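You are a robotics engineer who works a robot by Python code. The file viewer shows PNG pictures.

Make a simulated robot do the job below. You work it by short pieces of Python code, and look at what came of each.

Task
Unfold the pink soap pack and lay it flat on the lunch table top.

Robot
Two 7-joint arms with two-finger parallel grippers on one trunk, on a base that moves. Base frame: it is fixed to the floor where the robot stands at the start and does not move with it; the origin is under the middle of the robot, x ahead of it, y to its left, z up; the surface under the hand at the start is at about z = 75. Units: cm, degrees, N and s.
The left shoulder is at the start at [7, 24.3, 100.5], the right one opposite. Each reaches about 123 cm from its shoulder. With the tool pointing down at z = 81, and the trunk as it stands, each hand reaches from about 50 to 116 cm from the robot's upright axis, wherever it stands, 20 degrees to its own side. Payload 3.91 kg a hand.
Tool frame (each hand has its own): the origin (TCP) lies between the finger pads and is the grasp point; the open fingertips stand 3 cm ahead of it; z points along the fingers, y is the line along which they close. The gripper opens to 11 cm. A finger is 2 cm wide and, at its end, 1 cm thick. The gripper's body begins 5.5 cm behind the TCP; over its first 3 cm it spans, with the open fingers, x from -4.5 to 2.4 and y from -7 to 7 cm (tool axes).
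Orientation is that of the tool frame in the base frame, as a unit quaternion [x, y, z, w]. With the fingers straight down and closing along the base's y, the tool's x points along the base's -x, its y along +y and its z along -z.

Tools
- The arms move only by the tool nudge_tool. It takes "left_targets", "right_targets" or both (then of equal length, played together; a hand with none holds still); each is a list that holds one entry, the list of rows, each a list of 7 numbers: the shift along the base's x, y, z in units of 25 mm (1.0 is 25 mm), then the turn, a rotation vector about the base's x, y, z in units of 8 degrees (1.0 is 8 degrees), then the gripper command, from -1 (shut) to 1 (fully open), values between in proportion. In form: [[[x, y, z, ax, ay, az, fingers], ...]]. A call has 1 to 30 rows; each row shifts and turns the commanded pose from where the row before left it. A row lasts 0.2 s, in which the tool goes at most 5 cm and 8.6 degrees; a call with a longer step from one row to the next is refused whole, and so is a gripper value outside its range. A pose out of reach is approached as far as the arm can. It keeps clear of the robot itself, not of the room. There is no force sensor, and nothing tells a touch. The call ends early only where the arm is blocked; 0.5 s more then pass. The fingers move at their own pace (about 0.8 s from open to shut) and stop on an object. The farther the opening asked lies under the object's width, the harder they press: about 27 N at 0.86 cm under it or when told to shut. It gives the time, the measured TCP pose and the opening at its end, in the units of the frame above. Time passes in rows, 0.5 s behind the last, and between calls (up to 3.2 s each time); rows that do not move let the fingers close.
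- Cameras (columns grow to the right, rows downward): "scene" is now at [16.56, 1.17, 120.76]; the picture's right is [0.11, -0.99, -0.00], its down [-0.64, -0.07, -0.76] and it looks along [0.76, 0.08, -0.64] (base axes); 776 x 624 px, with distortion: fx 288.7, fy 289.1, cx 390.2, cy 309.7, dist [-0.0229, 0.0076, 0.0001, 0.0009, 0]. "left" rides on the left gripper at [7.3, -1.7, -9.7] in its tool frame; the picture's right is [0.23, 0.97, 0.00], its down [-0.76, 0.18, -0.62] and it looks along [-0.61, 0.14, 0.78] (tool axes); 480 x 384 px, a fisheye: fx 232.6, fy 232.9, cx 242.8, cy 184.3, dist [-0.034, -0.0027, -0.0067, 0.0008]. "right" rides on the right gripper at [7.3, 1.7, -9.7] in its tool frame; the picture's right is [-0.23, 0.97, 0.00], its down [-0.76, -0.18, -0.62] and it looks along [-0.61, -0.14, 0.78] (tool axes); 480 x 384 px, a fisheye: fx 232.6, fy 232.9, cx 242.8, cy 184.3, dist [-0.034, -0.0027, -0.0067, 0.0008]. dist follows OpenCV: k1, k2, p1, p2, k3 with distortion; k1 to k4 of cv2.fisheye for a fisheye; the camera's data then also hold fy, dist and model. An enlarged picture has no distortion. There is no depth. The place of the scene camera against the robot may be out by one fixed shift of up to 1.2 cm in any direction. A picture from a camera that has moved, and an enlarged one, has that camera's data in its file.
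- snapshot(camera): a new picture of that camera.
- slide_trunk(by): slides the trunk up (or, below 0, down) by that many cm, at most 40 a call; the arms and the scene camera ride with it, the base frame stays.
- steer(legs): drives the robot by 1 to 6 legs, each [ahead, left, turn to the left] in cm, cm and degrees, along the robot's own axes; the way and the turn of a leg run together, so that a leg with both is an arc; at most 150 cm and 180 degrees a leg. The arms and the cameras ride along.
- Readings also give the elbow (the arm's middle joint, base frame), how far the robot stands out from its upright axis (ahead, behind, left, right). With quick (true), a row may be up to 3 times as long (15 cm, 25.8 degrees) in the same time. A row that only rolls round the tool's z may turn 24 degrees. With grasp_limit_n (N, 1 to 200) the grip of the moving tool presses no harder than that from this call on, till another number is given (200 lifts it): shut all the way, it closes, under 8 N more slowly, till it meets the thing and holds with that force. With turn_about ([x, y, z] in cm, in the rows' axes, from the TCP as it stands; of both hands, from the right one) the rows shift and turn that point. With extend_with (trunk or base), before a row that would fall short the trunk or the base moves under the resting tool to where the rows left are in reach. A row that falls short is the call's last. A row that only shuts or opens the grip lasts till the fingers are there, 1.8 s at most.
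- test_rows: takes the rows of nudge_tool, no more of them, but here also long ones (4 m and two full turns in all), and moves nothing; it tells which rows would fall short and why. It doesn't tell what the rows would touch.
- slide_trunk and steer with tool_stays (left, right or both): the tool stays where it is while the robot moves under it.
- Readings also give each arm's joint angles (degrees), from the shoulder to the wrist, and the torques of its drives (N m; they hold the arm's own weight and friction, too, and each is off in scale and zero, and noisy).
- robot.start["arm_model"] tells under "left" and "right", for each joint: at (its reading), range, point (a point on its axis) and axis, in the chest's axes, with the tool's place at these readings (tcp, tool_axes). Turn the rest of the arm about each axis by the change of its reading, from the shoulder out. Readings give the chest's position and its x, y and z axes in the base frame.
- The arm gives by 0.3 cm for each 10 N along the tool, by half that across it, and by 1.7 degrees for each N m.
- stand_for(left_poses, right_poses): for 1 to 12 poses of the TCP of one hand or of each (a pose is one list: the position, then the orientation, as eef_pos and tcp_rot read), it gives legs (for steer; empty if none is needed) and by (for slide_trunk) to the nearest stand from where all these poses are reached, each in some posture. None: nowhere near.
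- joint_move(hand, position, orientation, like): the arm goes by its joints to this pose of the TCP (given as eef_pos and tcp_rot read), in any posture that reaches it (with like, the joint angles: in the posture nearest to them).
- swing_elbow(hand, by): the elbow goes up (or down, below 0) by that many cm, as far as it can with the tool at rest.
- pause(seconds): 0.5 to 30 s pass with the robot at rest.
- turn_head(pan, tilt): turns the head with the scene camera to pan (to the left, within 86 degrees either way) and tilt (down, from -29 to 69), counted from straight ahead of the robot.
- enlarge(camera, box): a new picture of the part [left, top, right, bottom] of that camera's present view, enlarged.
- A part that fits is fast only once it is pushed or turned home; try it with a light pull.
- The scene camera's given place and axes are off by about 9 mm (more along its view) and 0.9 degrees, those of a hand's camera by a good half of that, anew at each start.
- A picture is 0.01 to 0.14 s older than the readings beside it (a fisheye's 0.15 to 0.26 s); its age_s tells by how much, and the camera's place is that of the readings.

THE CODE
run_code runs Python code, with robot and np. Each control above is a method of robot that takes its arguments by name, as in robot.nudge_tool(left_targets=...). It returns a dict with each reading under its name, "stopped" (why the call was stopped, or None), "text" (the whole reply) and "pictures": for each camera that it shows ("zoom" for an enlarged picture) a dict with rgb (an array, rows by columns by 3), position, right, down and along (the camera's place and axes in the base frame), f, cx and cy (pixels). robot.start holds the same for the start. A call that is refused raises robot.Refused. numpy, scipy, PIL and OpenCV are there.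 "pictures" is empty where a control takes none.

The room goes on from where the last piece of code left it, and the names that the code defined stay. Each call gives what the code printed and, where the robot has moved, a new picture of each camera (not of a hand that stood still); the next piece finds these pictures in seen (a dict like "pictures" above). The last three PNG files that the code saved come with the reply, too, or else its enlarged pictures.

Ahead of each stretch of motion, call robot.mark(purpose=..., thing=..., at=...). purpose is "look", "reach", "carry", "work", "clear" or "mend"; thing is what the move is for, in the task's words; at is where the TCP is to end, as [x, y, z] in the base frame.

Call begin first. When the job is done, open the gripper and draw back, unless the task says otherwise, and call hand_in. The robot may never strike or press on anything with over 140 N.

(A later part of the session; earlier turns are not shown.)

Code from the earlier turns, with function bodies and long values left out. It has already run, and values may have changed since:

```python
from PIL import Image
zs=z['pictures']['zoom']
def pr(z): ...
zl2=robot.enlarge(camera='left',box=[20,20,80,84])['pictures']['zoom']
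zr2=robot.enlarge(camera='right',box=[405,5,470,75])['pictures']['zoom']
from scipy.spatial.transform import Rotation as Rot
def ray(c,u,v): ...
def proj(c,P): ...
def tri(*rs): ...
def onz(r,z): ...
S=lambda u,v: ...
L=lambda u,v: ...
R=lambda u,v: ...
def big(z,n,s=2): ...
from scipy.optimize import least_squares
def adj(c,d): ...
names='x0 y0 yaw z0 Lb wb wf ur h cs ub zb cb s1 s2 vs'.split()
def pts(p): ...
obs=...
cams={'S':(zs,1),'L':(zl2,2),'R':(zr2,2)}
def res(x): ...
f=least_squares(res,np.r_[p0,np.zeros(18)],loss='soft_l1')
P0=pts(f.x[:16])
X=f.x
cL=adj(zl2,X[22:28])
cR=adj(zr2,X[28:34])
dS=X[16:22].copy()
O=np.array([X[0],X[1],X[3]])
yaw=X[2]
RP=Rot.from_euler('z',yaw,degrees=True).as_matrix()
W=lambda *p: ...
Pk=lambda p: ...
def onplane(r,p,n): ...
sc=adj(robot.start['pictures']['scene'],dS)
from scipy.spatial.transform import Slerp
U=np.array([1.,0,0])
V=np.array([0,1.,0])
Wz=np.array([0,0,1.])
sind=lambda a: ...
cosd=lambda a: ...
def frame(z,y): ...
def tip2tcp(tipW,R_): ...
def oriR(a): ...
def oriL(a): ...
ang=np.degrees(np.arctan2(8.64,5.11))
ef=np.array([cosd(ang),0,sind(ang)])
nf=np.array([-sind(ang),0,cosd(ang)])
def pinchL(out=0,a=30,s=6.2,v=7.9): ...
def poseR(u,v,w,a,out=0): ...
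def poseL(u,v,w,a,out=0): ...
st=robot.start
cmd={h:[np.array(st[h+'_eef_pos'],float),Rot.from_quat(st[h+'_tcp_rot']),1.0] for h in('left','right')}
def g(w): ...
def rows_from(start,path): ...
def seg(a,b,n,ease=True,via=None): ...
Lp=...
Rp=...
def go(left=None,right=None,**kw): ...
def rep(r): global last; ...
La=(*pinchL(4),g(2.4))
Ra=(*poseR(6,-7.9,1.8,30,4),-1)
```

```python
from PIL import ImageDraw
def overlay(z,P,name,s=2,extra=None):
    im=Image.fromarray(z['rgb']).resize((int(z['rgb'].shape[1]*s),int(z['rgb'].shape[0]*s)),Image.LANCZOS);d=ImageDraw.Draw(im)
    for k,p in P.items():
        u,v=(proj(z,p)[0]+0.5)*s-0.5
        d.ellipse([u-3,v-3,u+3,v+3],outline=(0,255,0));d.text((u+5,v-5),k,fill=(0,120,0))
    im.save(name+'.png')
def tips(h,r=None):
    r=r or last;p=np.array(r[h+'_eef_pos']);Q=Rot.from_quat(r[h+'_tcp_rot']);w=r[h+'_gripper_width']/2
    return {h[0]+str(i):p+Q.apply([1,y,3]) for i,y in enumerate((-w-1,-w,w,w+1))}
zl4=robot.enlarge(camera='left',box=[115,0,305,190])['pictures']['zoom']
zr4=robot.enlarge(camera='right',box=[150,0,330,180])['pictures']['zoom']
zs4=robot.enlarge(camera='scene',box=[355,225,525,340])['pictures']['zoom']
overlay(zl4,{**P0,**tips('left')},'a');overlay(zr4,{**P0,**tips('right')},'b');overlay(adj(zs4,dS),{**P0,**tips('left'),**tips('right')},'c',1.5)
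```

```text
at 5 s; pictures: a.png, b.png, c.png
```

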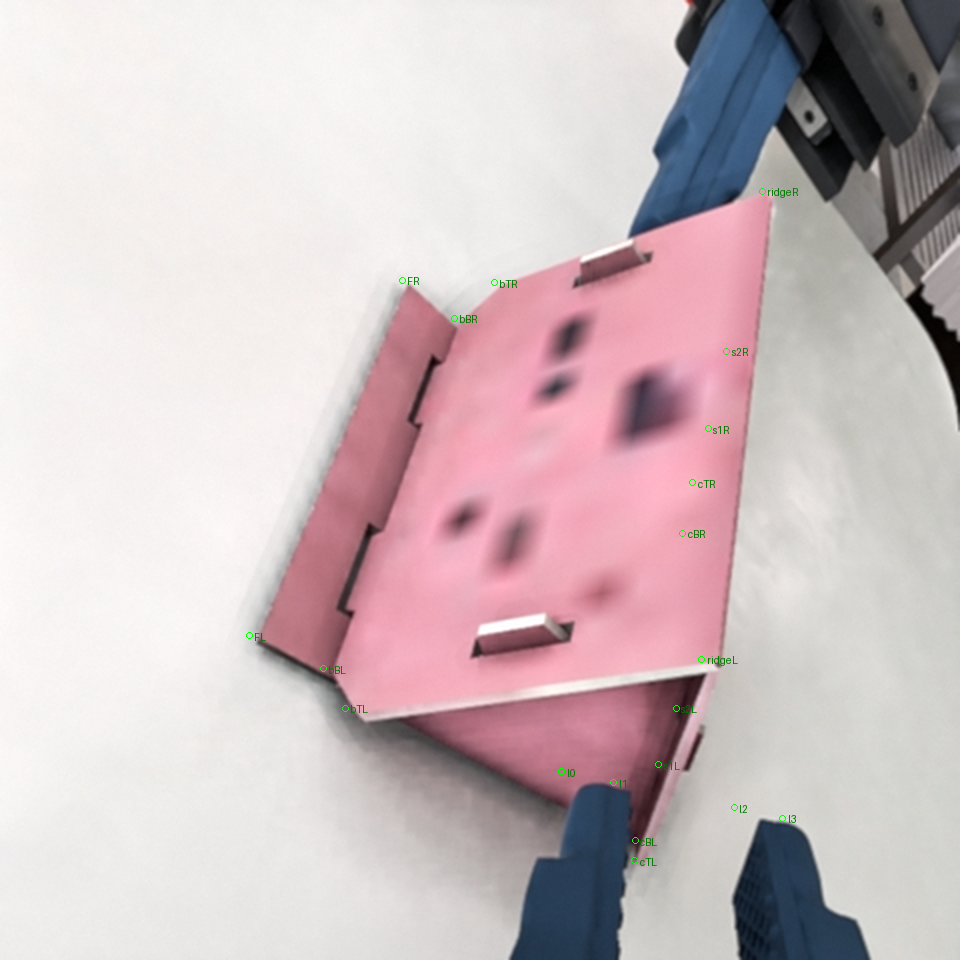

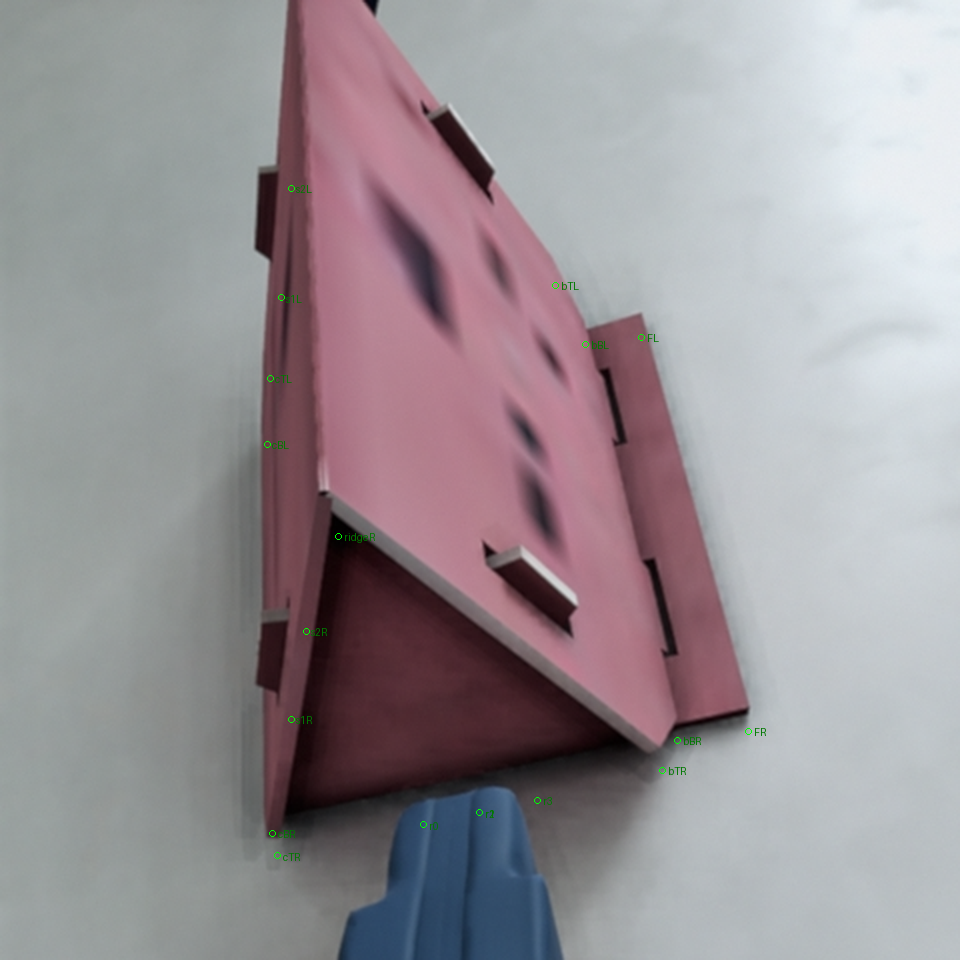

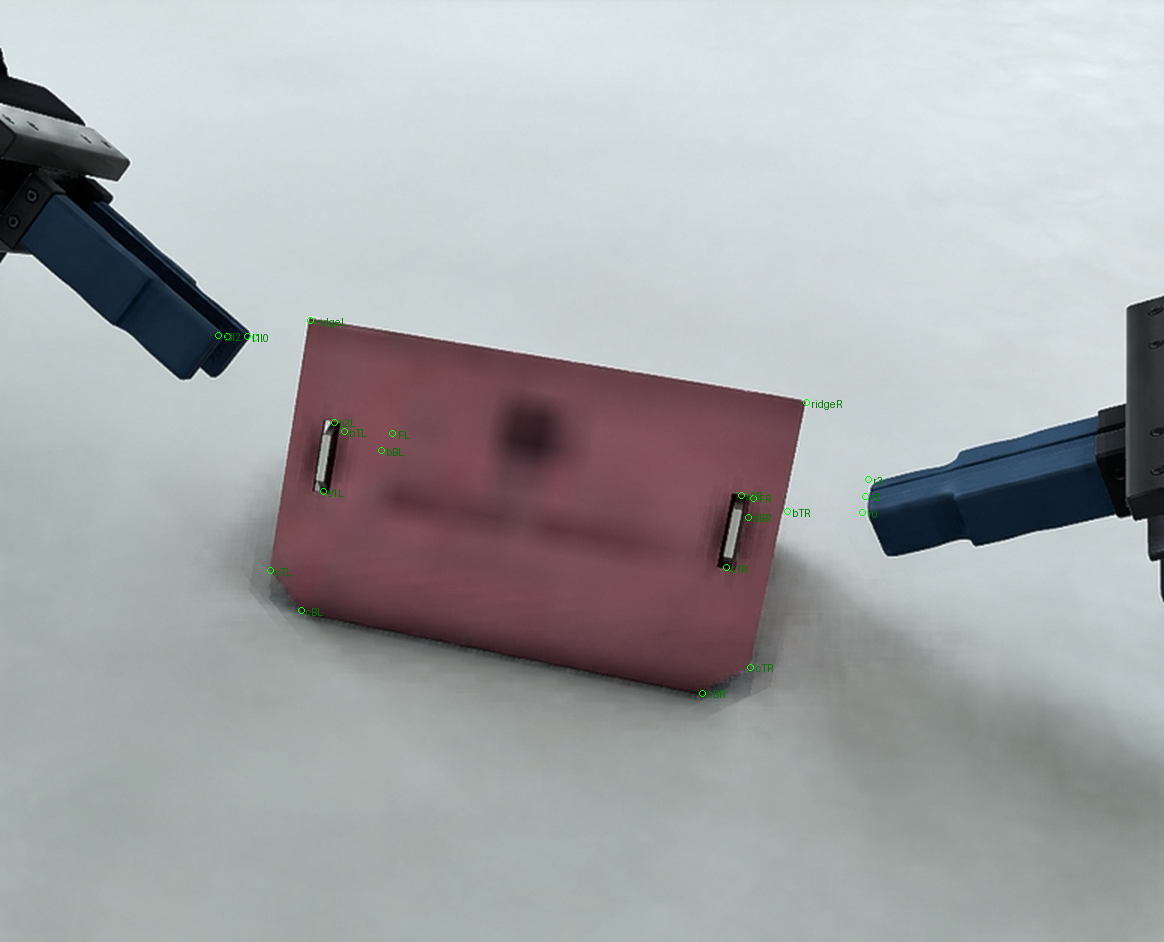

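```python
def adjT(c,d,Q):
    return adj(c,np.r_[Q.apply(d[:3]),Q.apply(d[3:6])])
QL0=Rot.from_quat(st['left_tcp_rot']);QR0=Rot.from_quat(st['right_tcp_rot'])
QL1=Rot.from_quat(last['left_tcp_rot']);QR1=Rot.from_quat(last['right_tcp_rot'])
T={**tips('left'),**tips('right')}
obs2=obs+[('l','ridgeL',720,664),('l','ridgeR',771,196),('l','FL',260,641),('l','FR',409,286),('l','bTL',362,716),('l','bBL',336,680),('l','bBR',458,326),('l','bTR',500,286),('l','l1',628,791),('l','l2',760,820),
('r','ridgeR',324,490),('r','FR',748,708),('r','FL',641,314),('r','bTR',662,745),('r','bBR',676,718),('r','cTR',268,833),('r','r1',467,792),
('s','r1',871,498),('s','l2',224,338),('s','l1',249,336)]
cams.update({'l':(zl4,2),'r':(zr4,2),'s':(zs4,1.5)})
def camset(x):
    return {'S':adj(zs,x[16:22]),'s':adj(zs4,x[16:22]),'L':adjT(zl2,x[22:28],QL0),'l':adjT(zl4,x[22:28],QL1),'R':adjT(zr2,x[28:34],QR0),'r':adjT(zr4,x[28:34],QR1)}
def res2(x):
    P={**pts(x[:16]),**T}; r=[];cs=camset(x)
    for c,n,u,v in obs2:
        r+=list(((proj(cs[c],P[n])[0]+.5)*cams[c][1]-.5-[u,v])/3)
    r+=list(x[16:19]/0.9)+list(x[19:22]/0.6)+list(x[22:25]/0.4)+list(x[25:28]/0.4)+list(x[28:31]/0.4)+list(x[31:34]/0.4)
    return np.array(r)
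f2=least_squares(res2,np.r_[X[:22],np.zeros(12)],loss='soft_l1')
X2=f2.x
print({k:round(float(v),2) for k,v in zip(names,X2[:16])});print(X2[16:].reshape(3,6))
print([(o[0],o[1],np.round(r*3).tolist()) for o,r in zip(obs2,f2.fun.reshape(-1,2)) if np.abs(r*3).max()>3])
P1=pts(X2[:16]);print({k:Pk(v) for k,v in P1.items()})
```

```text
{'x0': 68.83, 'y0': -1.34, 'yaw': -13.04, 'z0': 75.36, 'Lb': 11.72, 'wb': 7.05, 'wf': 8.38, 'ur': 5.11, 'h': 8.62, 'cs': 0.12, 'ub': 10.09, 'zb': 0.2, 'cb': 0.12, 's1': 0.43, 's2': 0.67, 'vs': 6.96}
[[ 0.3   0.01 -1.79  0.84  0.47 -0.11]
 [ 0.02 -0.42  0.07 -0.08  0.19 -0.04]
 [-0.48  0.12  0.05  0.02  0.06 -0.19]]
[('S', 'cBL', [-3.0, -3.0]), ('L', 'cBL', [-2.0, -4.0]), ('L', 'FL', [2.0, 4.0]), ('L', 'bTL', [1.0, 4.0]), ('L', 's1L', [3.0, -0.0]), ('l', 'bTL', [-3.0, -1.0]), ('l', 'bBL', [-1.0, -3.0]), ('l', 'bBR', [3.0, -2.0]), ('l', 'l1', [6.0, 1.0]), ('l', 'l2', [-7.0, -3.0]), ('r', 'ridgeR', [4.0, 0.0])]
{'ridgeL': array([5.21, 8.45, 8.68]), 'cBL': array([0.1 , 7.09, 0.06]), 'cTL': array([0.7 , 8.42, 1.08]), 'FL': array([11.82,  7.15,  0.06]), 'bTL': array([9.6 , 8.47, 1.25]), 'bBL': array([10.19,  7.14,  0.25]), 's1L': array([2.28, 7.01, 3.73]), 's2L': array([3.52, 7.02, 5.82]), 'ridgeR': array([ 5.28, -8.31,  8.68]), 'cBR': array([ 0.17, -7.01,  0.06]), 'cTR': array([ 0.78, -8.33,  1.08]), 'FR': array([11.89, -6.95,  0.06]), 'bTR': array([ 9.67, -8.29,  1.25]), 'bBR': array([10.26, -6.96,  0.25]), 's1R': array([ 2.34, -6.91,  3.73]), 's2R': array([ 3.58, -6.9 ,  5.82])}
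at 5 s; pictures: none, as the robot has not moved
```

```python
O=np.array([X2[0],X2[1],X2[3]]);yaw=X2[2];RP=Rot.from_euler('z',yaw,degrees=True).as_matrix()
dS=X2[16:22].copy();dH={'left':X2[22:28].copy(),'right':X2[28:34].copy()}
Lb_=(*pinchL(0,v=7.85),g(2.4));Rb=(*poseR(6,-7.9,1.7,30),-1)
robot.mark(purpose='reach',thing='pink soap pack',at=[float(x) for x in Lb_[0]])
r=go(seg(cmd['left'],Lb_,5),seg(cmd['right'],Rb,5))
def look(cam,box):
    z=robot.enlarge(camera=cam,box=box)['pictures']['zoom']
    if cam=='scene': return adj(z,dS)
    return adjT(z,dH[cam],Rot.from_quat(last[cam+'_tcp_rot']))
a=look('left',[130,30,320,220]);b=look('right',[150,20,340,210]);c=look('scene',[355,225,525,340])
overlay(a,P1,'a');overlay(b,P1,'b');overlay(c,{},'c',1.3)
```

```text
stopped None t 6.4
left tcp [75.    8.06 82.11] err [-0.13  0.13  0.2 ] rot [0.31 0.05 0.14] tip(pack) [3.13 7.95 5.45] w 2.4 
   elbow [48.13, 59.11, 94.24] q [80.8, 44.0, -87.1, 94.3, 146.5, -69.6, 130.8] tq [46.63, 3.24, 24.48, 9.36, 0.94, 0.2, 0.47]
right tcp [ 72.23 -12.99  78.64] err [-0.07 -0.07  0.08] rot [-0.13  0.2   0.21] tip(pack) [ 5.93 -7.99  1.77] w 0.0 
   elbow [36.3, -67.87, 87.8] q [64.2, 57.5, -71.7, 115.3, 106.9, -38.4, 143.4] tq [32.66, 10.12, 22.37, 0.81, 0.83, 0.37, 0.02]
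at 6 s; pictures: scene, right, left, a.png, b.png, c.png
```

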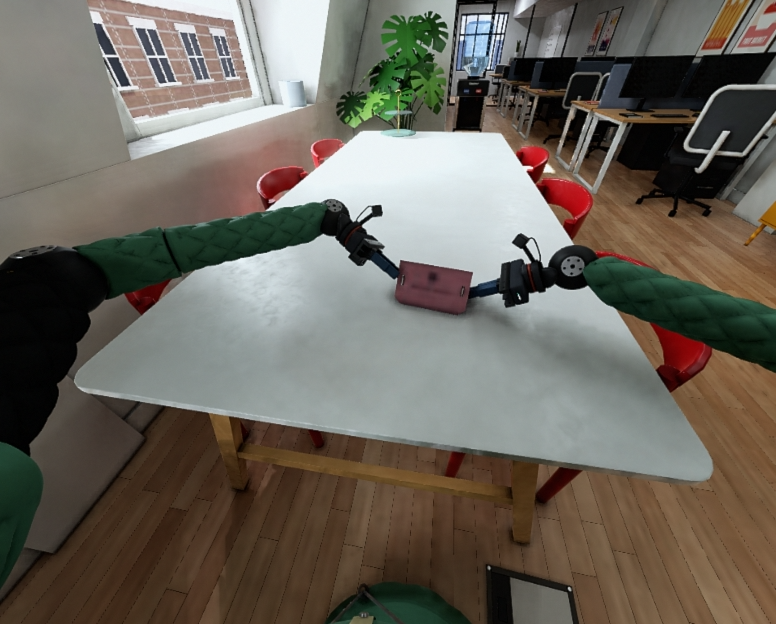

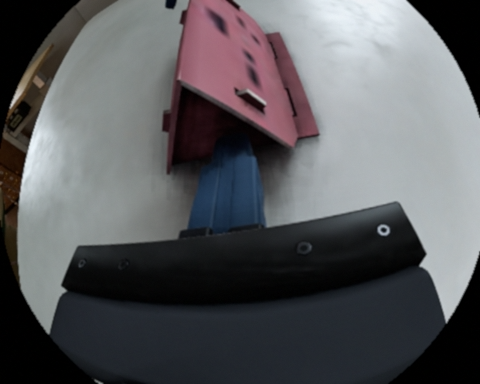

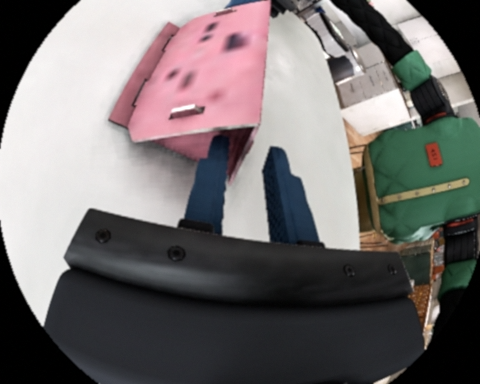

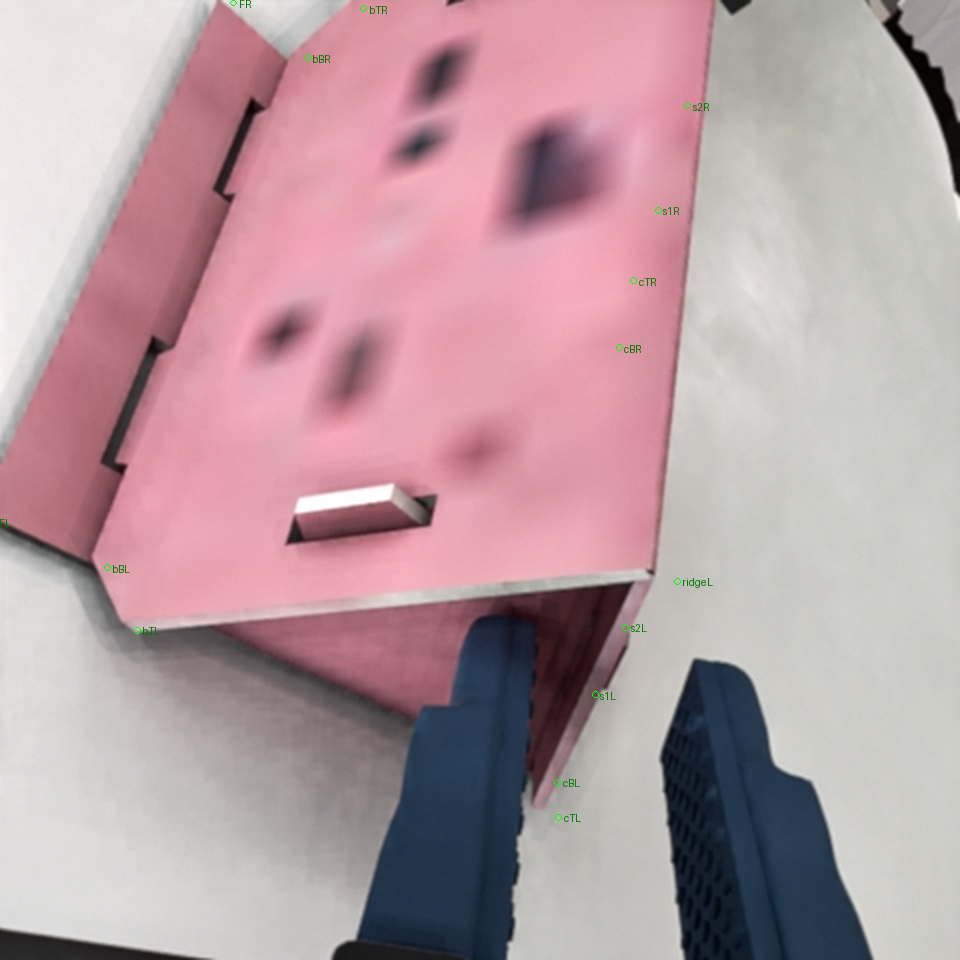

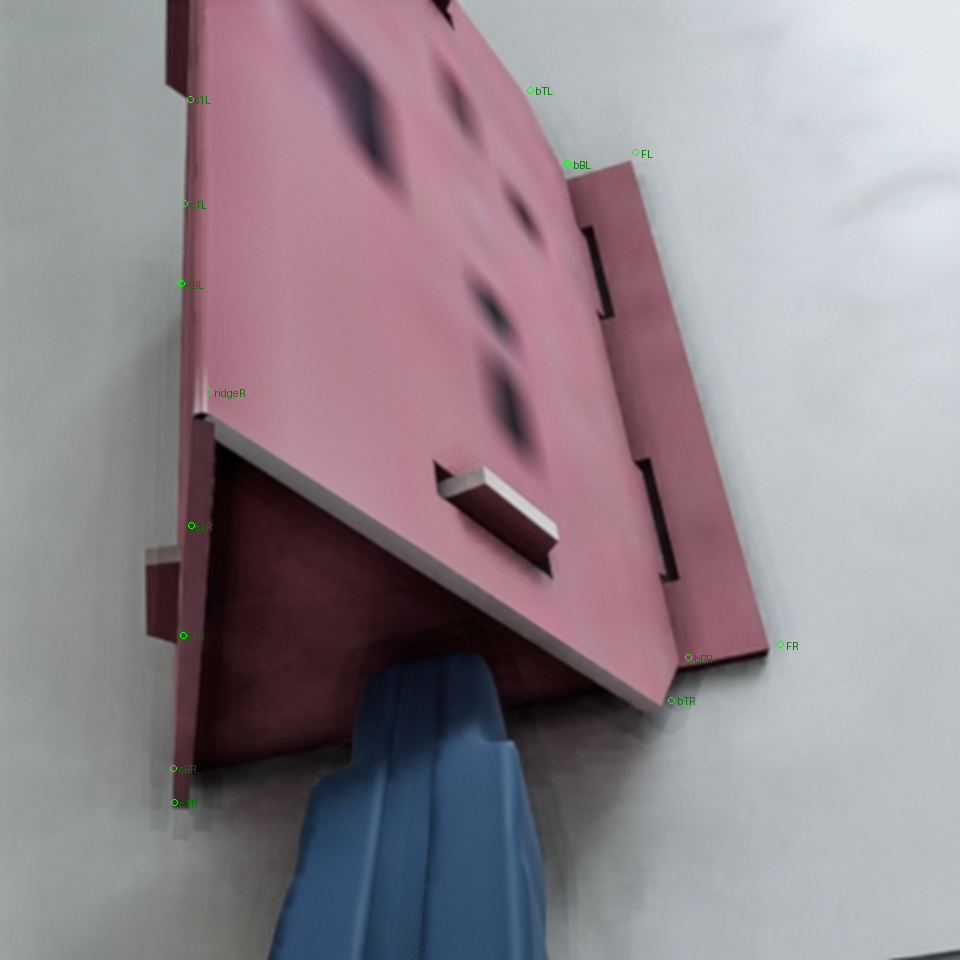

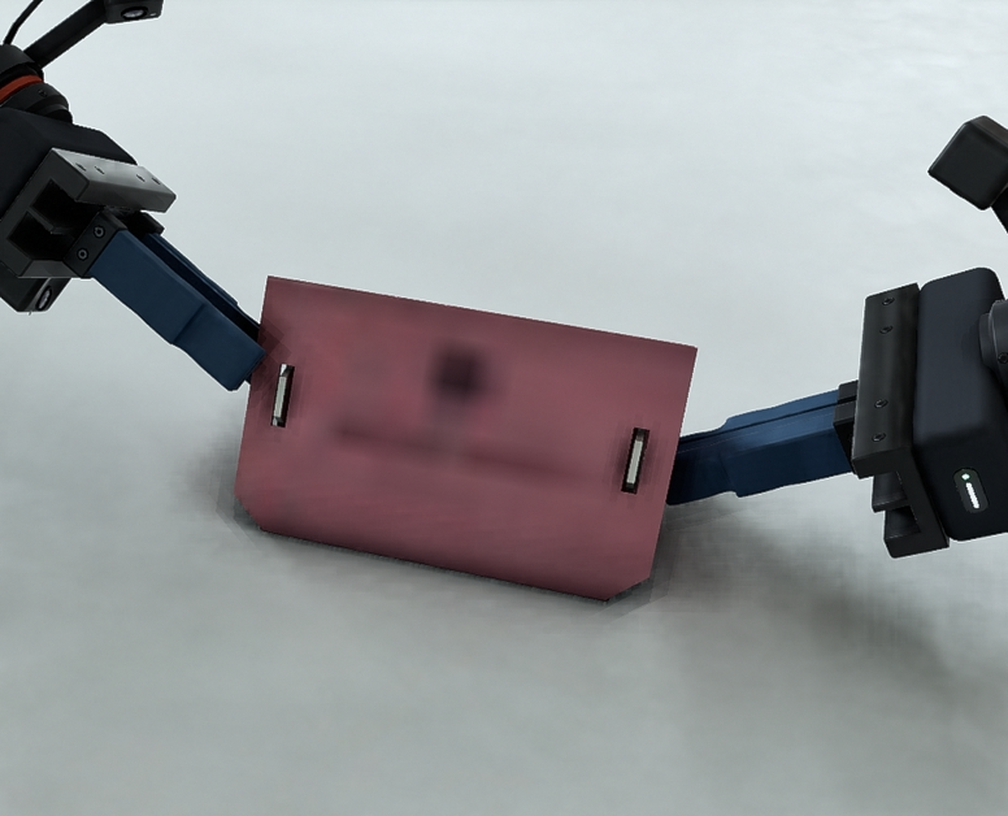

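```python
Lc=(*pinchL(0,v=7.62,s=6.05),g(2.4))
robot.mark(purpose='reach',thing='pink soap pack',at=[float(x) for x in Lc[0]])
r=go([(Lc[0],Lc[1],g(2.0)),(Lc[0],Lc[1],g(1.2)),(Lc[0],Lc[1],g(0.6)),(Lc[0],Lc[1],-1)],grasp_limit_n=20)
a=look('left',[130,30,320,220]);b=look('right',[150,20,340,210]);c=look('scene',[355,225,525,340])
overlay(a,P1,'a');overlay(b,P1,'b');overlay(c,P1,'c',1.3)
```

```text
stopped None t 7.8
left tcp [74.96  7.91 81.98] err [-0.04  0.19  0.2 ] rot [0.35 0.12 0.27] tip(pack) [3.13 7.8  5.32] w 0.17 
   elbow [48.12, 58.86, 94.25] q [80.7, 43.8, -87.1, 94.5, 146.4, -69.4, 131.0] tq [45.36, 3.74, 23.79, 7.55, 0.61, 0.5, 0.67]
right tcp [ 72.24 -12.99  78.64] err [-0.06 -0.07  0.08] rot [-0.13  0.2   0.21] tip(pack) [ 5.94 -7.99  1.77] w 0.0 
   elbow [36.1, -67.91, 87.76] q [64.2, 57.5, -71.6, 115.3, 106.9, -38.4, 143.4] tq [32.4, 10.34, 22.54, 0.97, 0.97, 0.27, 0.13]
at 8 s; pictures: scene, left, a.png, b.png, c.png
```

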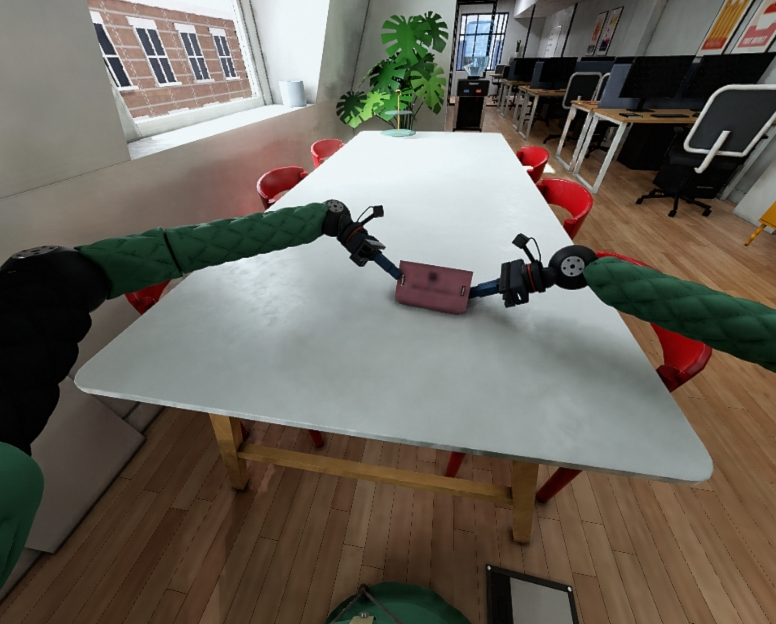

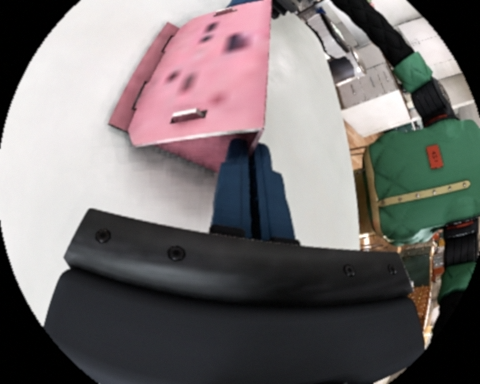

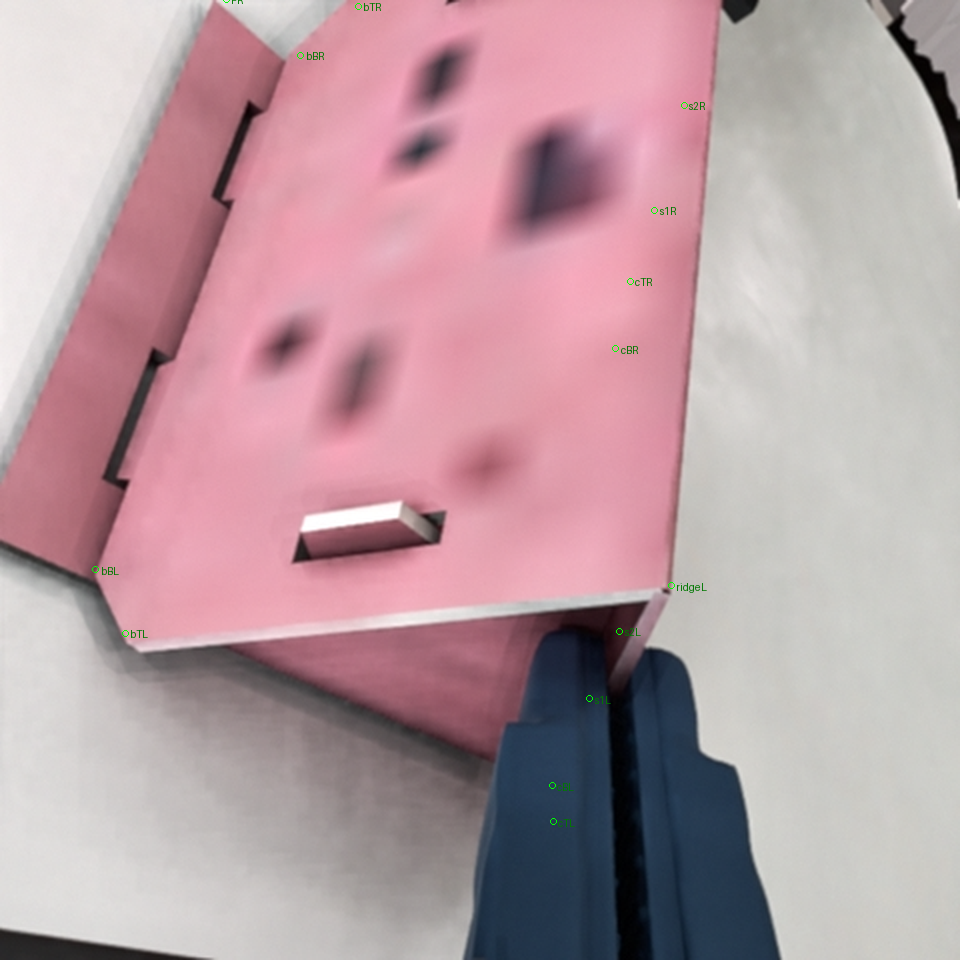

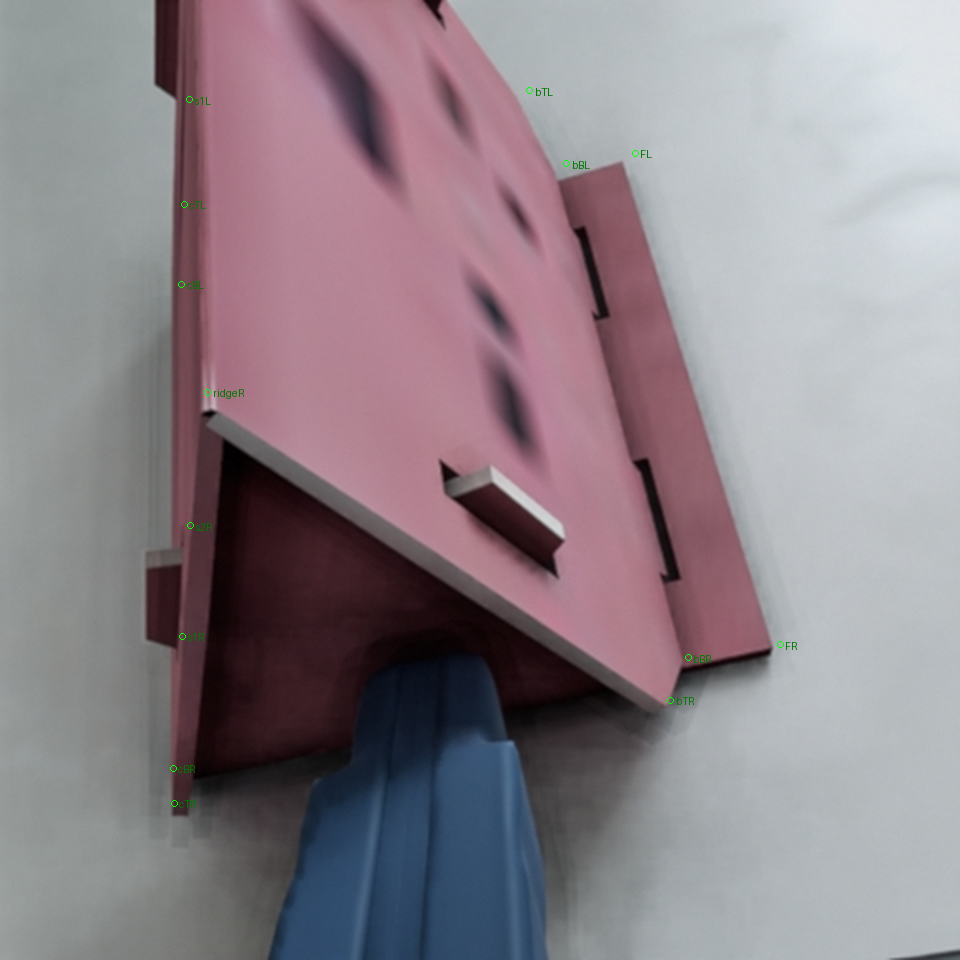

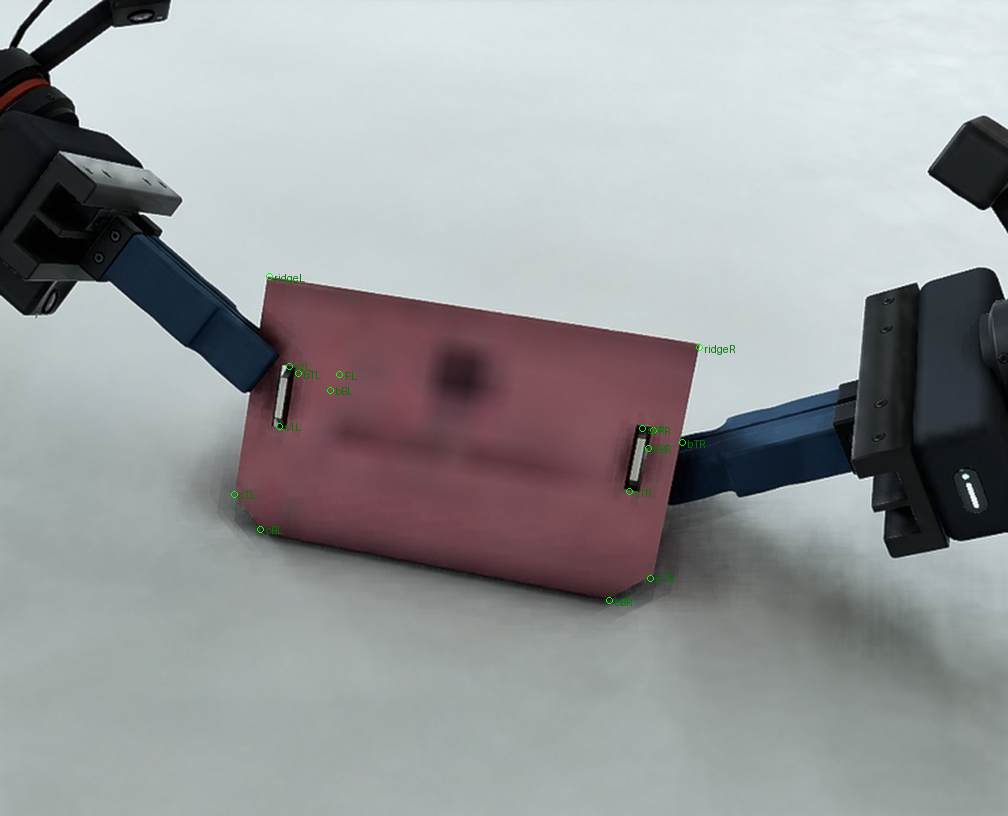

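```python
RG=np.array([5.15,8.5])
def fingerR(th,r,v,a=30,c=RG):
    # closed fingertips whose outline touches the inner face of a panel at angle th about c, r from the crease
    d=np.array([cosd(th),sind(th)]);n=np.array([sind(th),-cosd(th)])
    top=cosd(a)+max(0,(v+sind(a)+8.4))*np.tan(np.radians(a))
    cs=np.array([[1,top],[-1,top],[1,-cosd(a)],[-1,-cosd(a)]])
    sup=(-(cs@n)).max()
    mid=np.array([0,(top-cosd(a))/2])
    p=c+d*(r-mid@d)+n*(sup+0.15)
    return poseR(p[0],v,p[1],a)
path=[]
for th,r_ in [(-62,6.5),(-58,6.6),(-54,6.7),(-49,6.8),(-43,6.9),(-36,7),(-30,7),(-25,7)]:
    p=fingerR(th,r_,-7.85);path.append((*p,-1));print(th,Pk(p[0]+3*p[1].apply([0,0,1])))
robot.mark(purpose='work',thing='pink soap pack',at=[float(x) for x in path[-1][0]])
r=go(right=path)
a=look('left',[90,0,320,220]);b=look('right',[130,20,340,230]);c=look('scene',[355,215,525,330])
overlay(a,P1,'a');overlay(b,P1,'b');overlay(c,P1,'c',1.3)
```

```text
-62 [ 6.8  -7.85  1.72]
-58 [ 7.28 -7.85  1.74]
-54 [ 7.76 -7.85  1.81]
-49 [ 8.35 -7.85  1.97]
-43 [ 9.05 -7.85  2.26]
-36 [ 9.82 -7.85  2.72]
-30 [10.38 -7.85  3.26]
-25 [10.8  -7.85  3.76]
stopped None t 9.8
left tcp [75.1   7.74 81.85] err [0.1  0.02 0.07] rot [0.27 0.05 0.53] tip(pack) [3.32 7.66 5.19] w 0.25 
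   elbow [47.89, 59.2, 94.0] q [80.6, 44.0, -87.1, 94.7, 146.3, -68.8, 131.2] tq [47.3, 3.81, 23.84, 8.67, 0.81, -0.06, 0.64]
right tcp [ 76.88 -13.84  80.72] err [-0.12  0.11  0.1 ] rot [-0.06  0.27  0.25] tip(pack) [10.65 -7.77  3.86] w 0.0 
   elbow [38.44, -66.51, 87.75] q [65.5, 54.9, -69.2, 109.3, 110.7, -42.7, 140.0] tq [35.63, 10.71, 24.21, -1.09, 0.73, 0.57, 0.0]
at 10 s; pictures: scene, right, a.png, b.png, c.png
```

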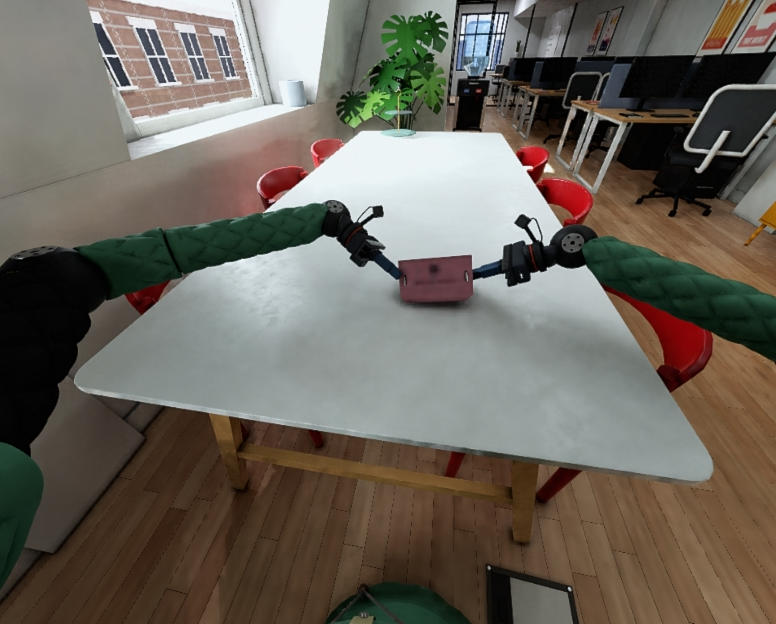

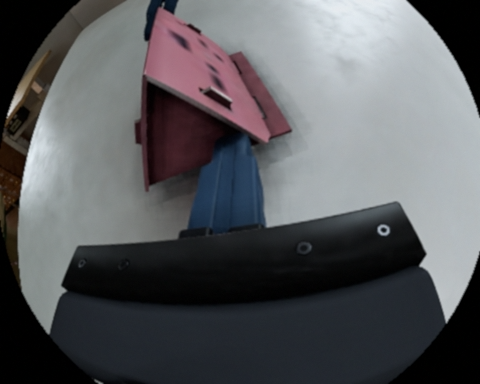

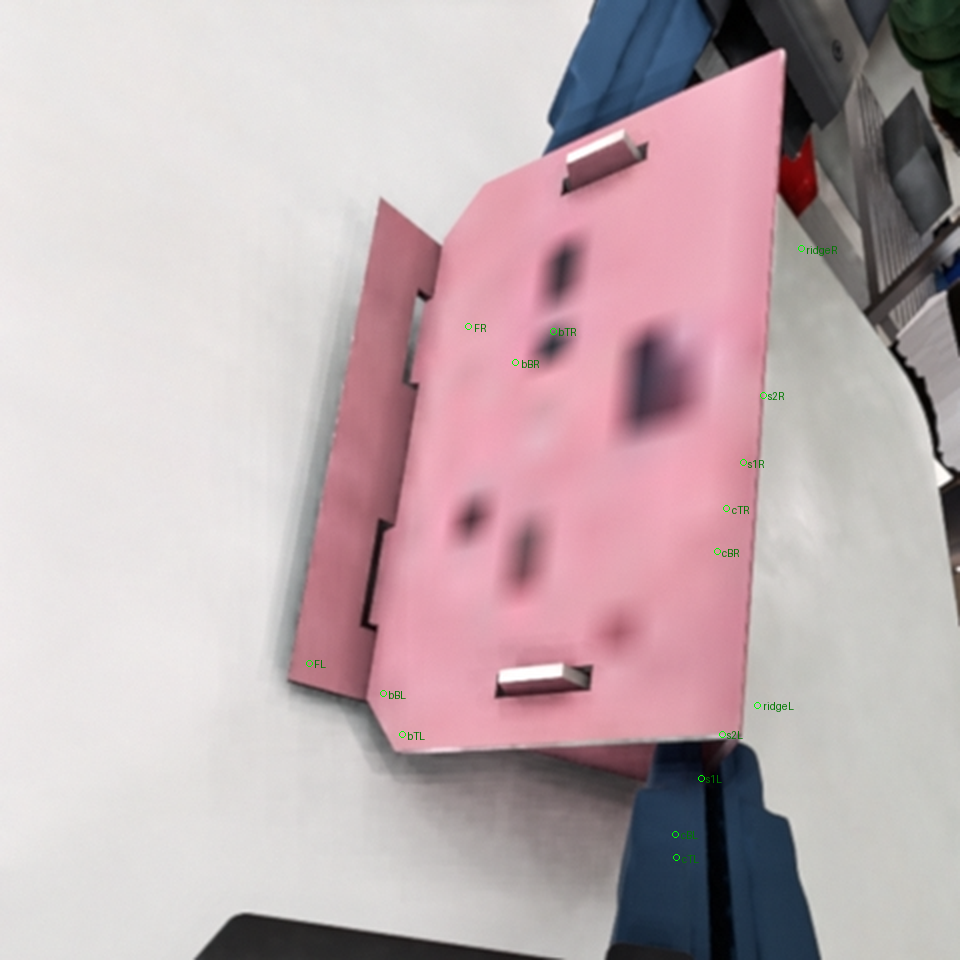

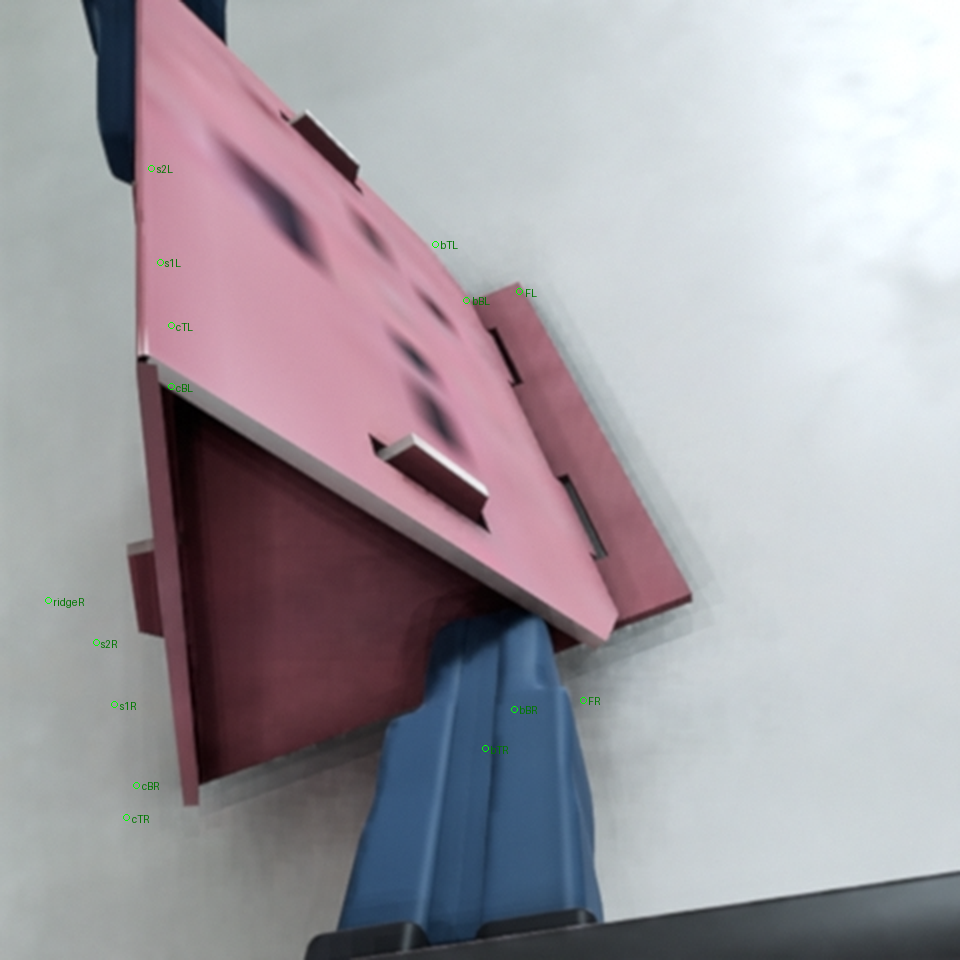

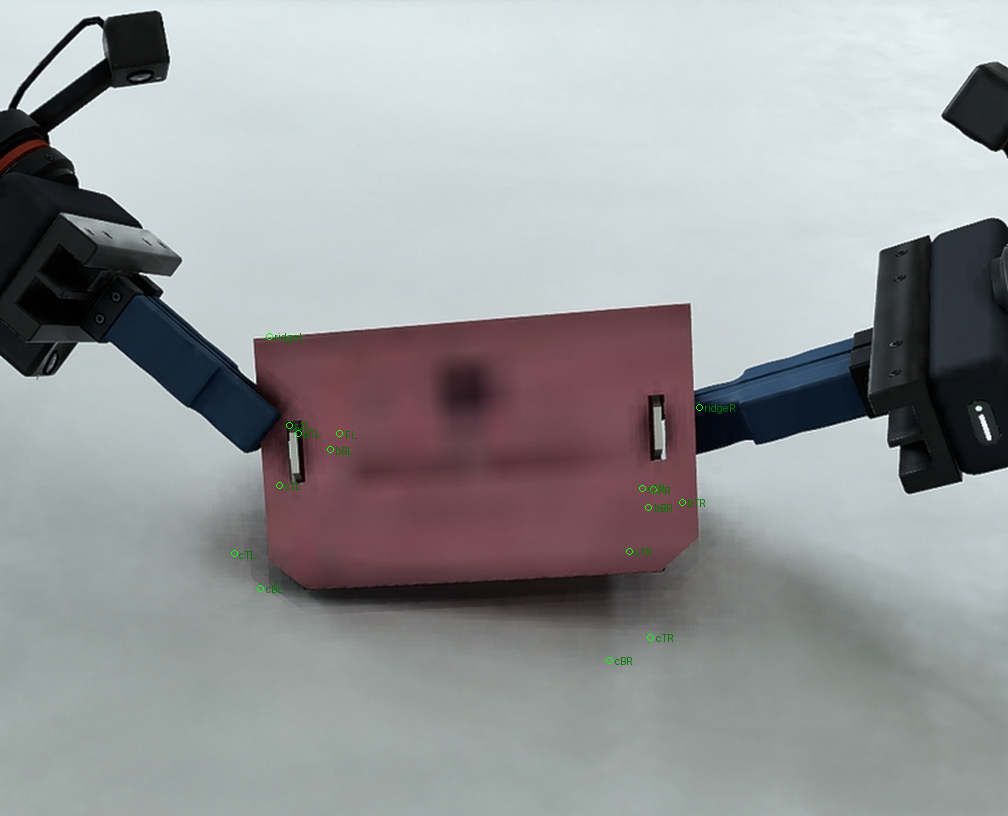

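```python
Ploc={k:Pk(v) for k,v in P1.items()}
def fitpose(ob,x0=None):
    def rr(x):
        Rm=Rot.from_rotvec(np.radians(x[3:6]));r=[]
        for c,s,n,u,v in ob:
            p=Ploc[n]
            if n[0]=='b': p=Rot.from_rotvec([0,-np.radians(x[6]),0]).apply(p-[RG[0],0,RG[1]])+[RG[0],0,RG[1]]
            r+=list(((proj(c,W(Rm.apply(p)+x[:3]))[0]+.5)*s-.5-[u,v])/4)
        return np.array(r+[x[6]/100])
    f=least_squares(rr,np.zeros(7) if x0 is None else x0,loss='soft_l1');print('res',np.round(f.fun*4));return f.x
ob=[(a,2,'ridgeR',783,48),(a,2,'ridgeL',741,737),(a,2,'FR',380,198),(a,2,'FL',288,680),(a,2,'bTL',397,749),(a,2,'bBL',367,700),(a,2,'bBR',442,246),(a,2,'bTR',486,184),
(b,2,'ridgeR',143,355),(b,2,'FR',692,594),(b,2,'FL',519,283),(b,2,'bTR',609,638),(b,2,'bBR',617,611),(b,2,'cTR',184,804),
(c,1.3,'ridgeL',254,339),(c,1.3,'ridgeR',690,304),(c,1.3,'cTL',269,559),(c,1.3,'cBL',306,589),(c,1.3,'cBR',663,571),(c,1.3,'cTR',698,537)]
x=fitpose(ob);print(x)
Rm=Rot.from_rotvec(np.radians(x[3:6]));print({k:Rm.apply(p)+x[:3] for k,p in Ploc.items()})
big(look('left',[150,55,215,120]),'a');big(look('right',[240,80,310,165]),'b');big(look('left',[135,100,205,170]),'c')
```

```text
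res [ 9.  6.  4. -1.  9. -1.  4.  1. -1.  0.  2. -0.  9. -8.  4.  2. 14. -6.
  3.  1.  4.  0.  2.  0.  6.  3.  2. -6.  1.  1.  1.  4. -1.  1. -4. -1.
 -1.  3. -1.  5.  0.]
[ 1.68 -1.43  1.22 -8.72  0.78 10.83  0.31]
{'ridgeL': array([5.12, 8.96, 8.35]), 'cBL': array([0.35, 5.41, 0.17]), 'cTL': array([0.69, 6.97, 0.96]), 'FL': array([11.87,  7.59, -0.16]), 'bTL': array([9.43, 8.65, 0.89]), 'bBL': array([10.26,  7.32,  0.08]), 's1L': array([2.5 , 6.29, 3.75]), 's2L': array([3.72, 6.83, 5.78]), 'ridgeR': array([ 8.27, -7.31, 10.85]), 'cBR': array([ 3.01, -8.28,  2.28]), 'cTR': array([ 3.85, -9.3 ,  3.46]), 'FR': array([14.52, -6.1 ,  1.95]), 'bTR': array([12.59, -7.62,  3.39]), 'bBR': array([12.92, -6.37,  2.19]), 's1R': array([ 5.12, -7.23,  5.83]), 's2R': array([ 6.34, -6.68,  7.86])}
at 10 s; pictures: a.png, b.png, c.png
```

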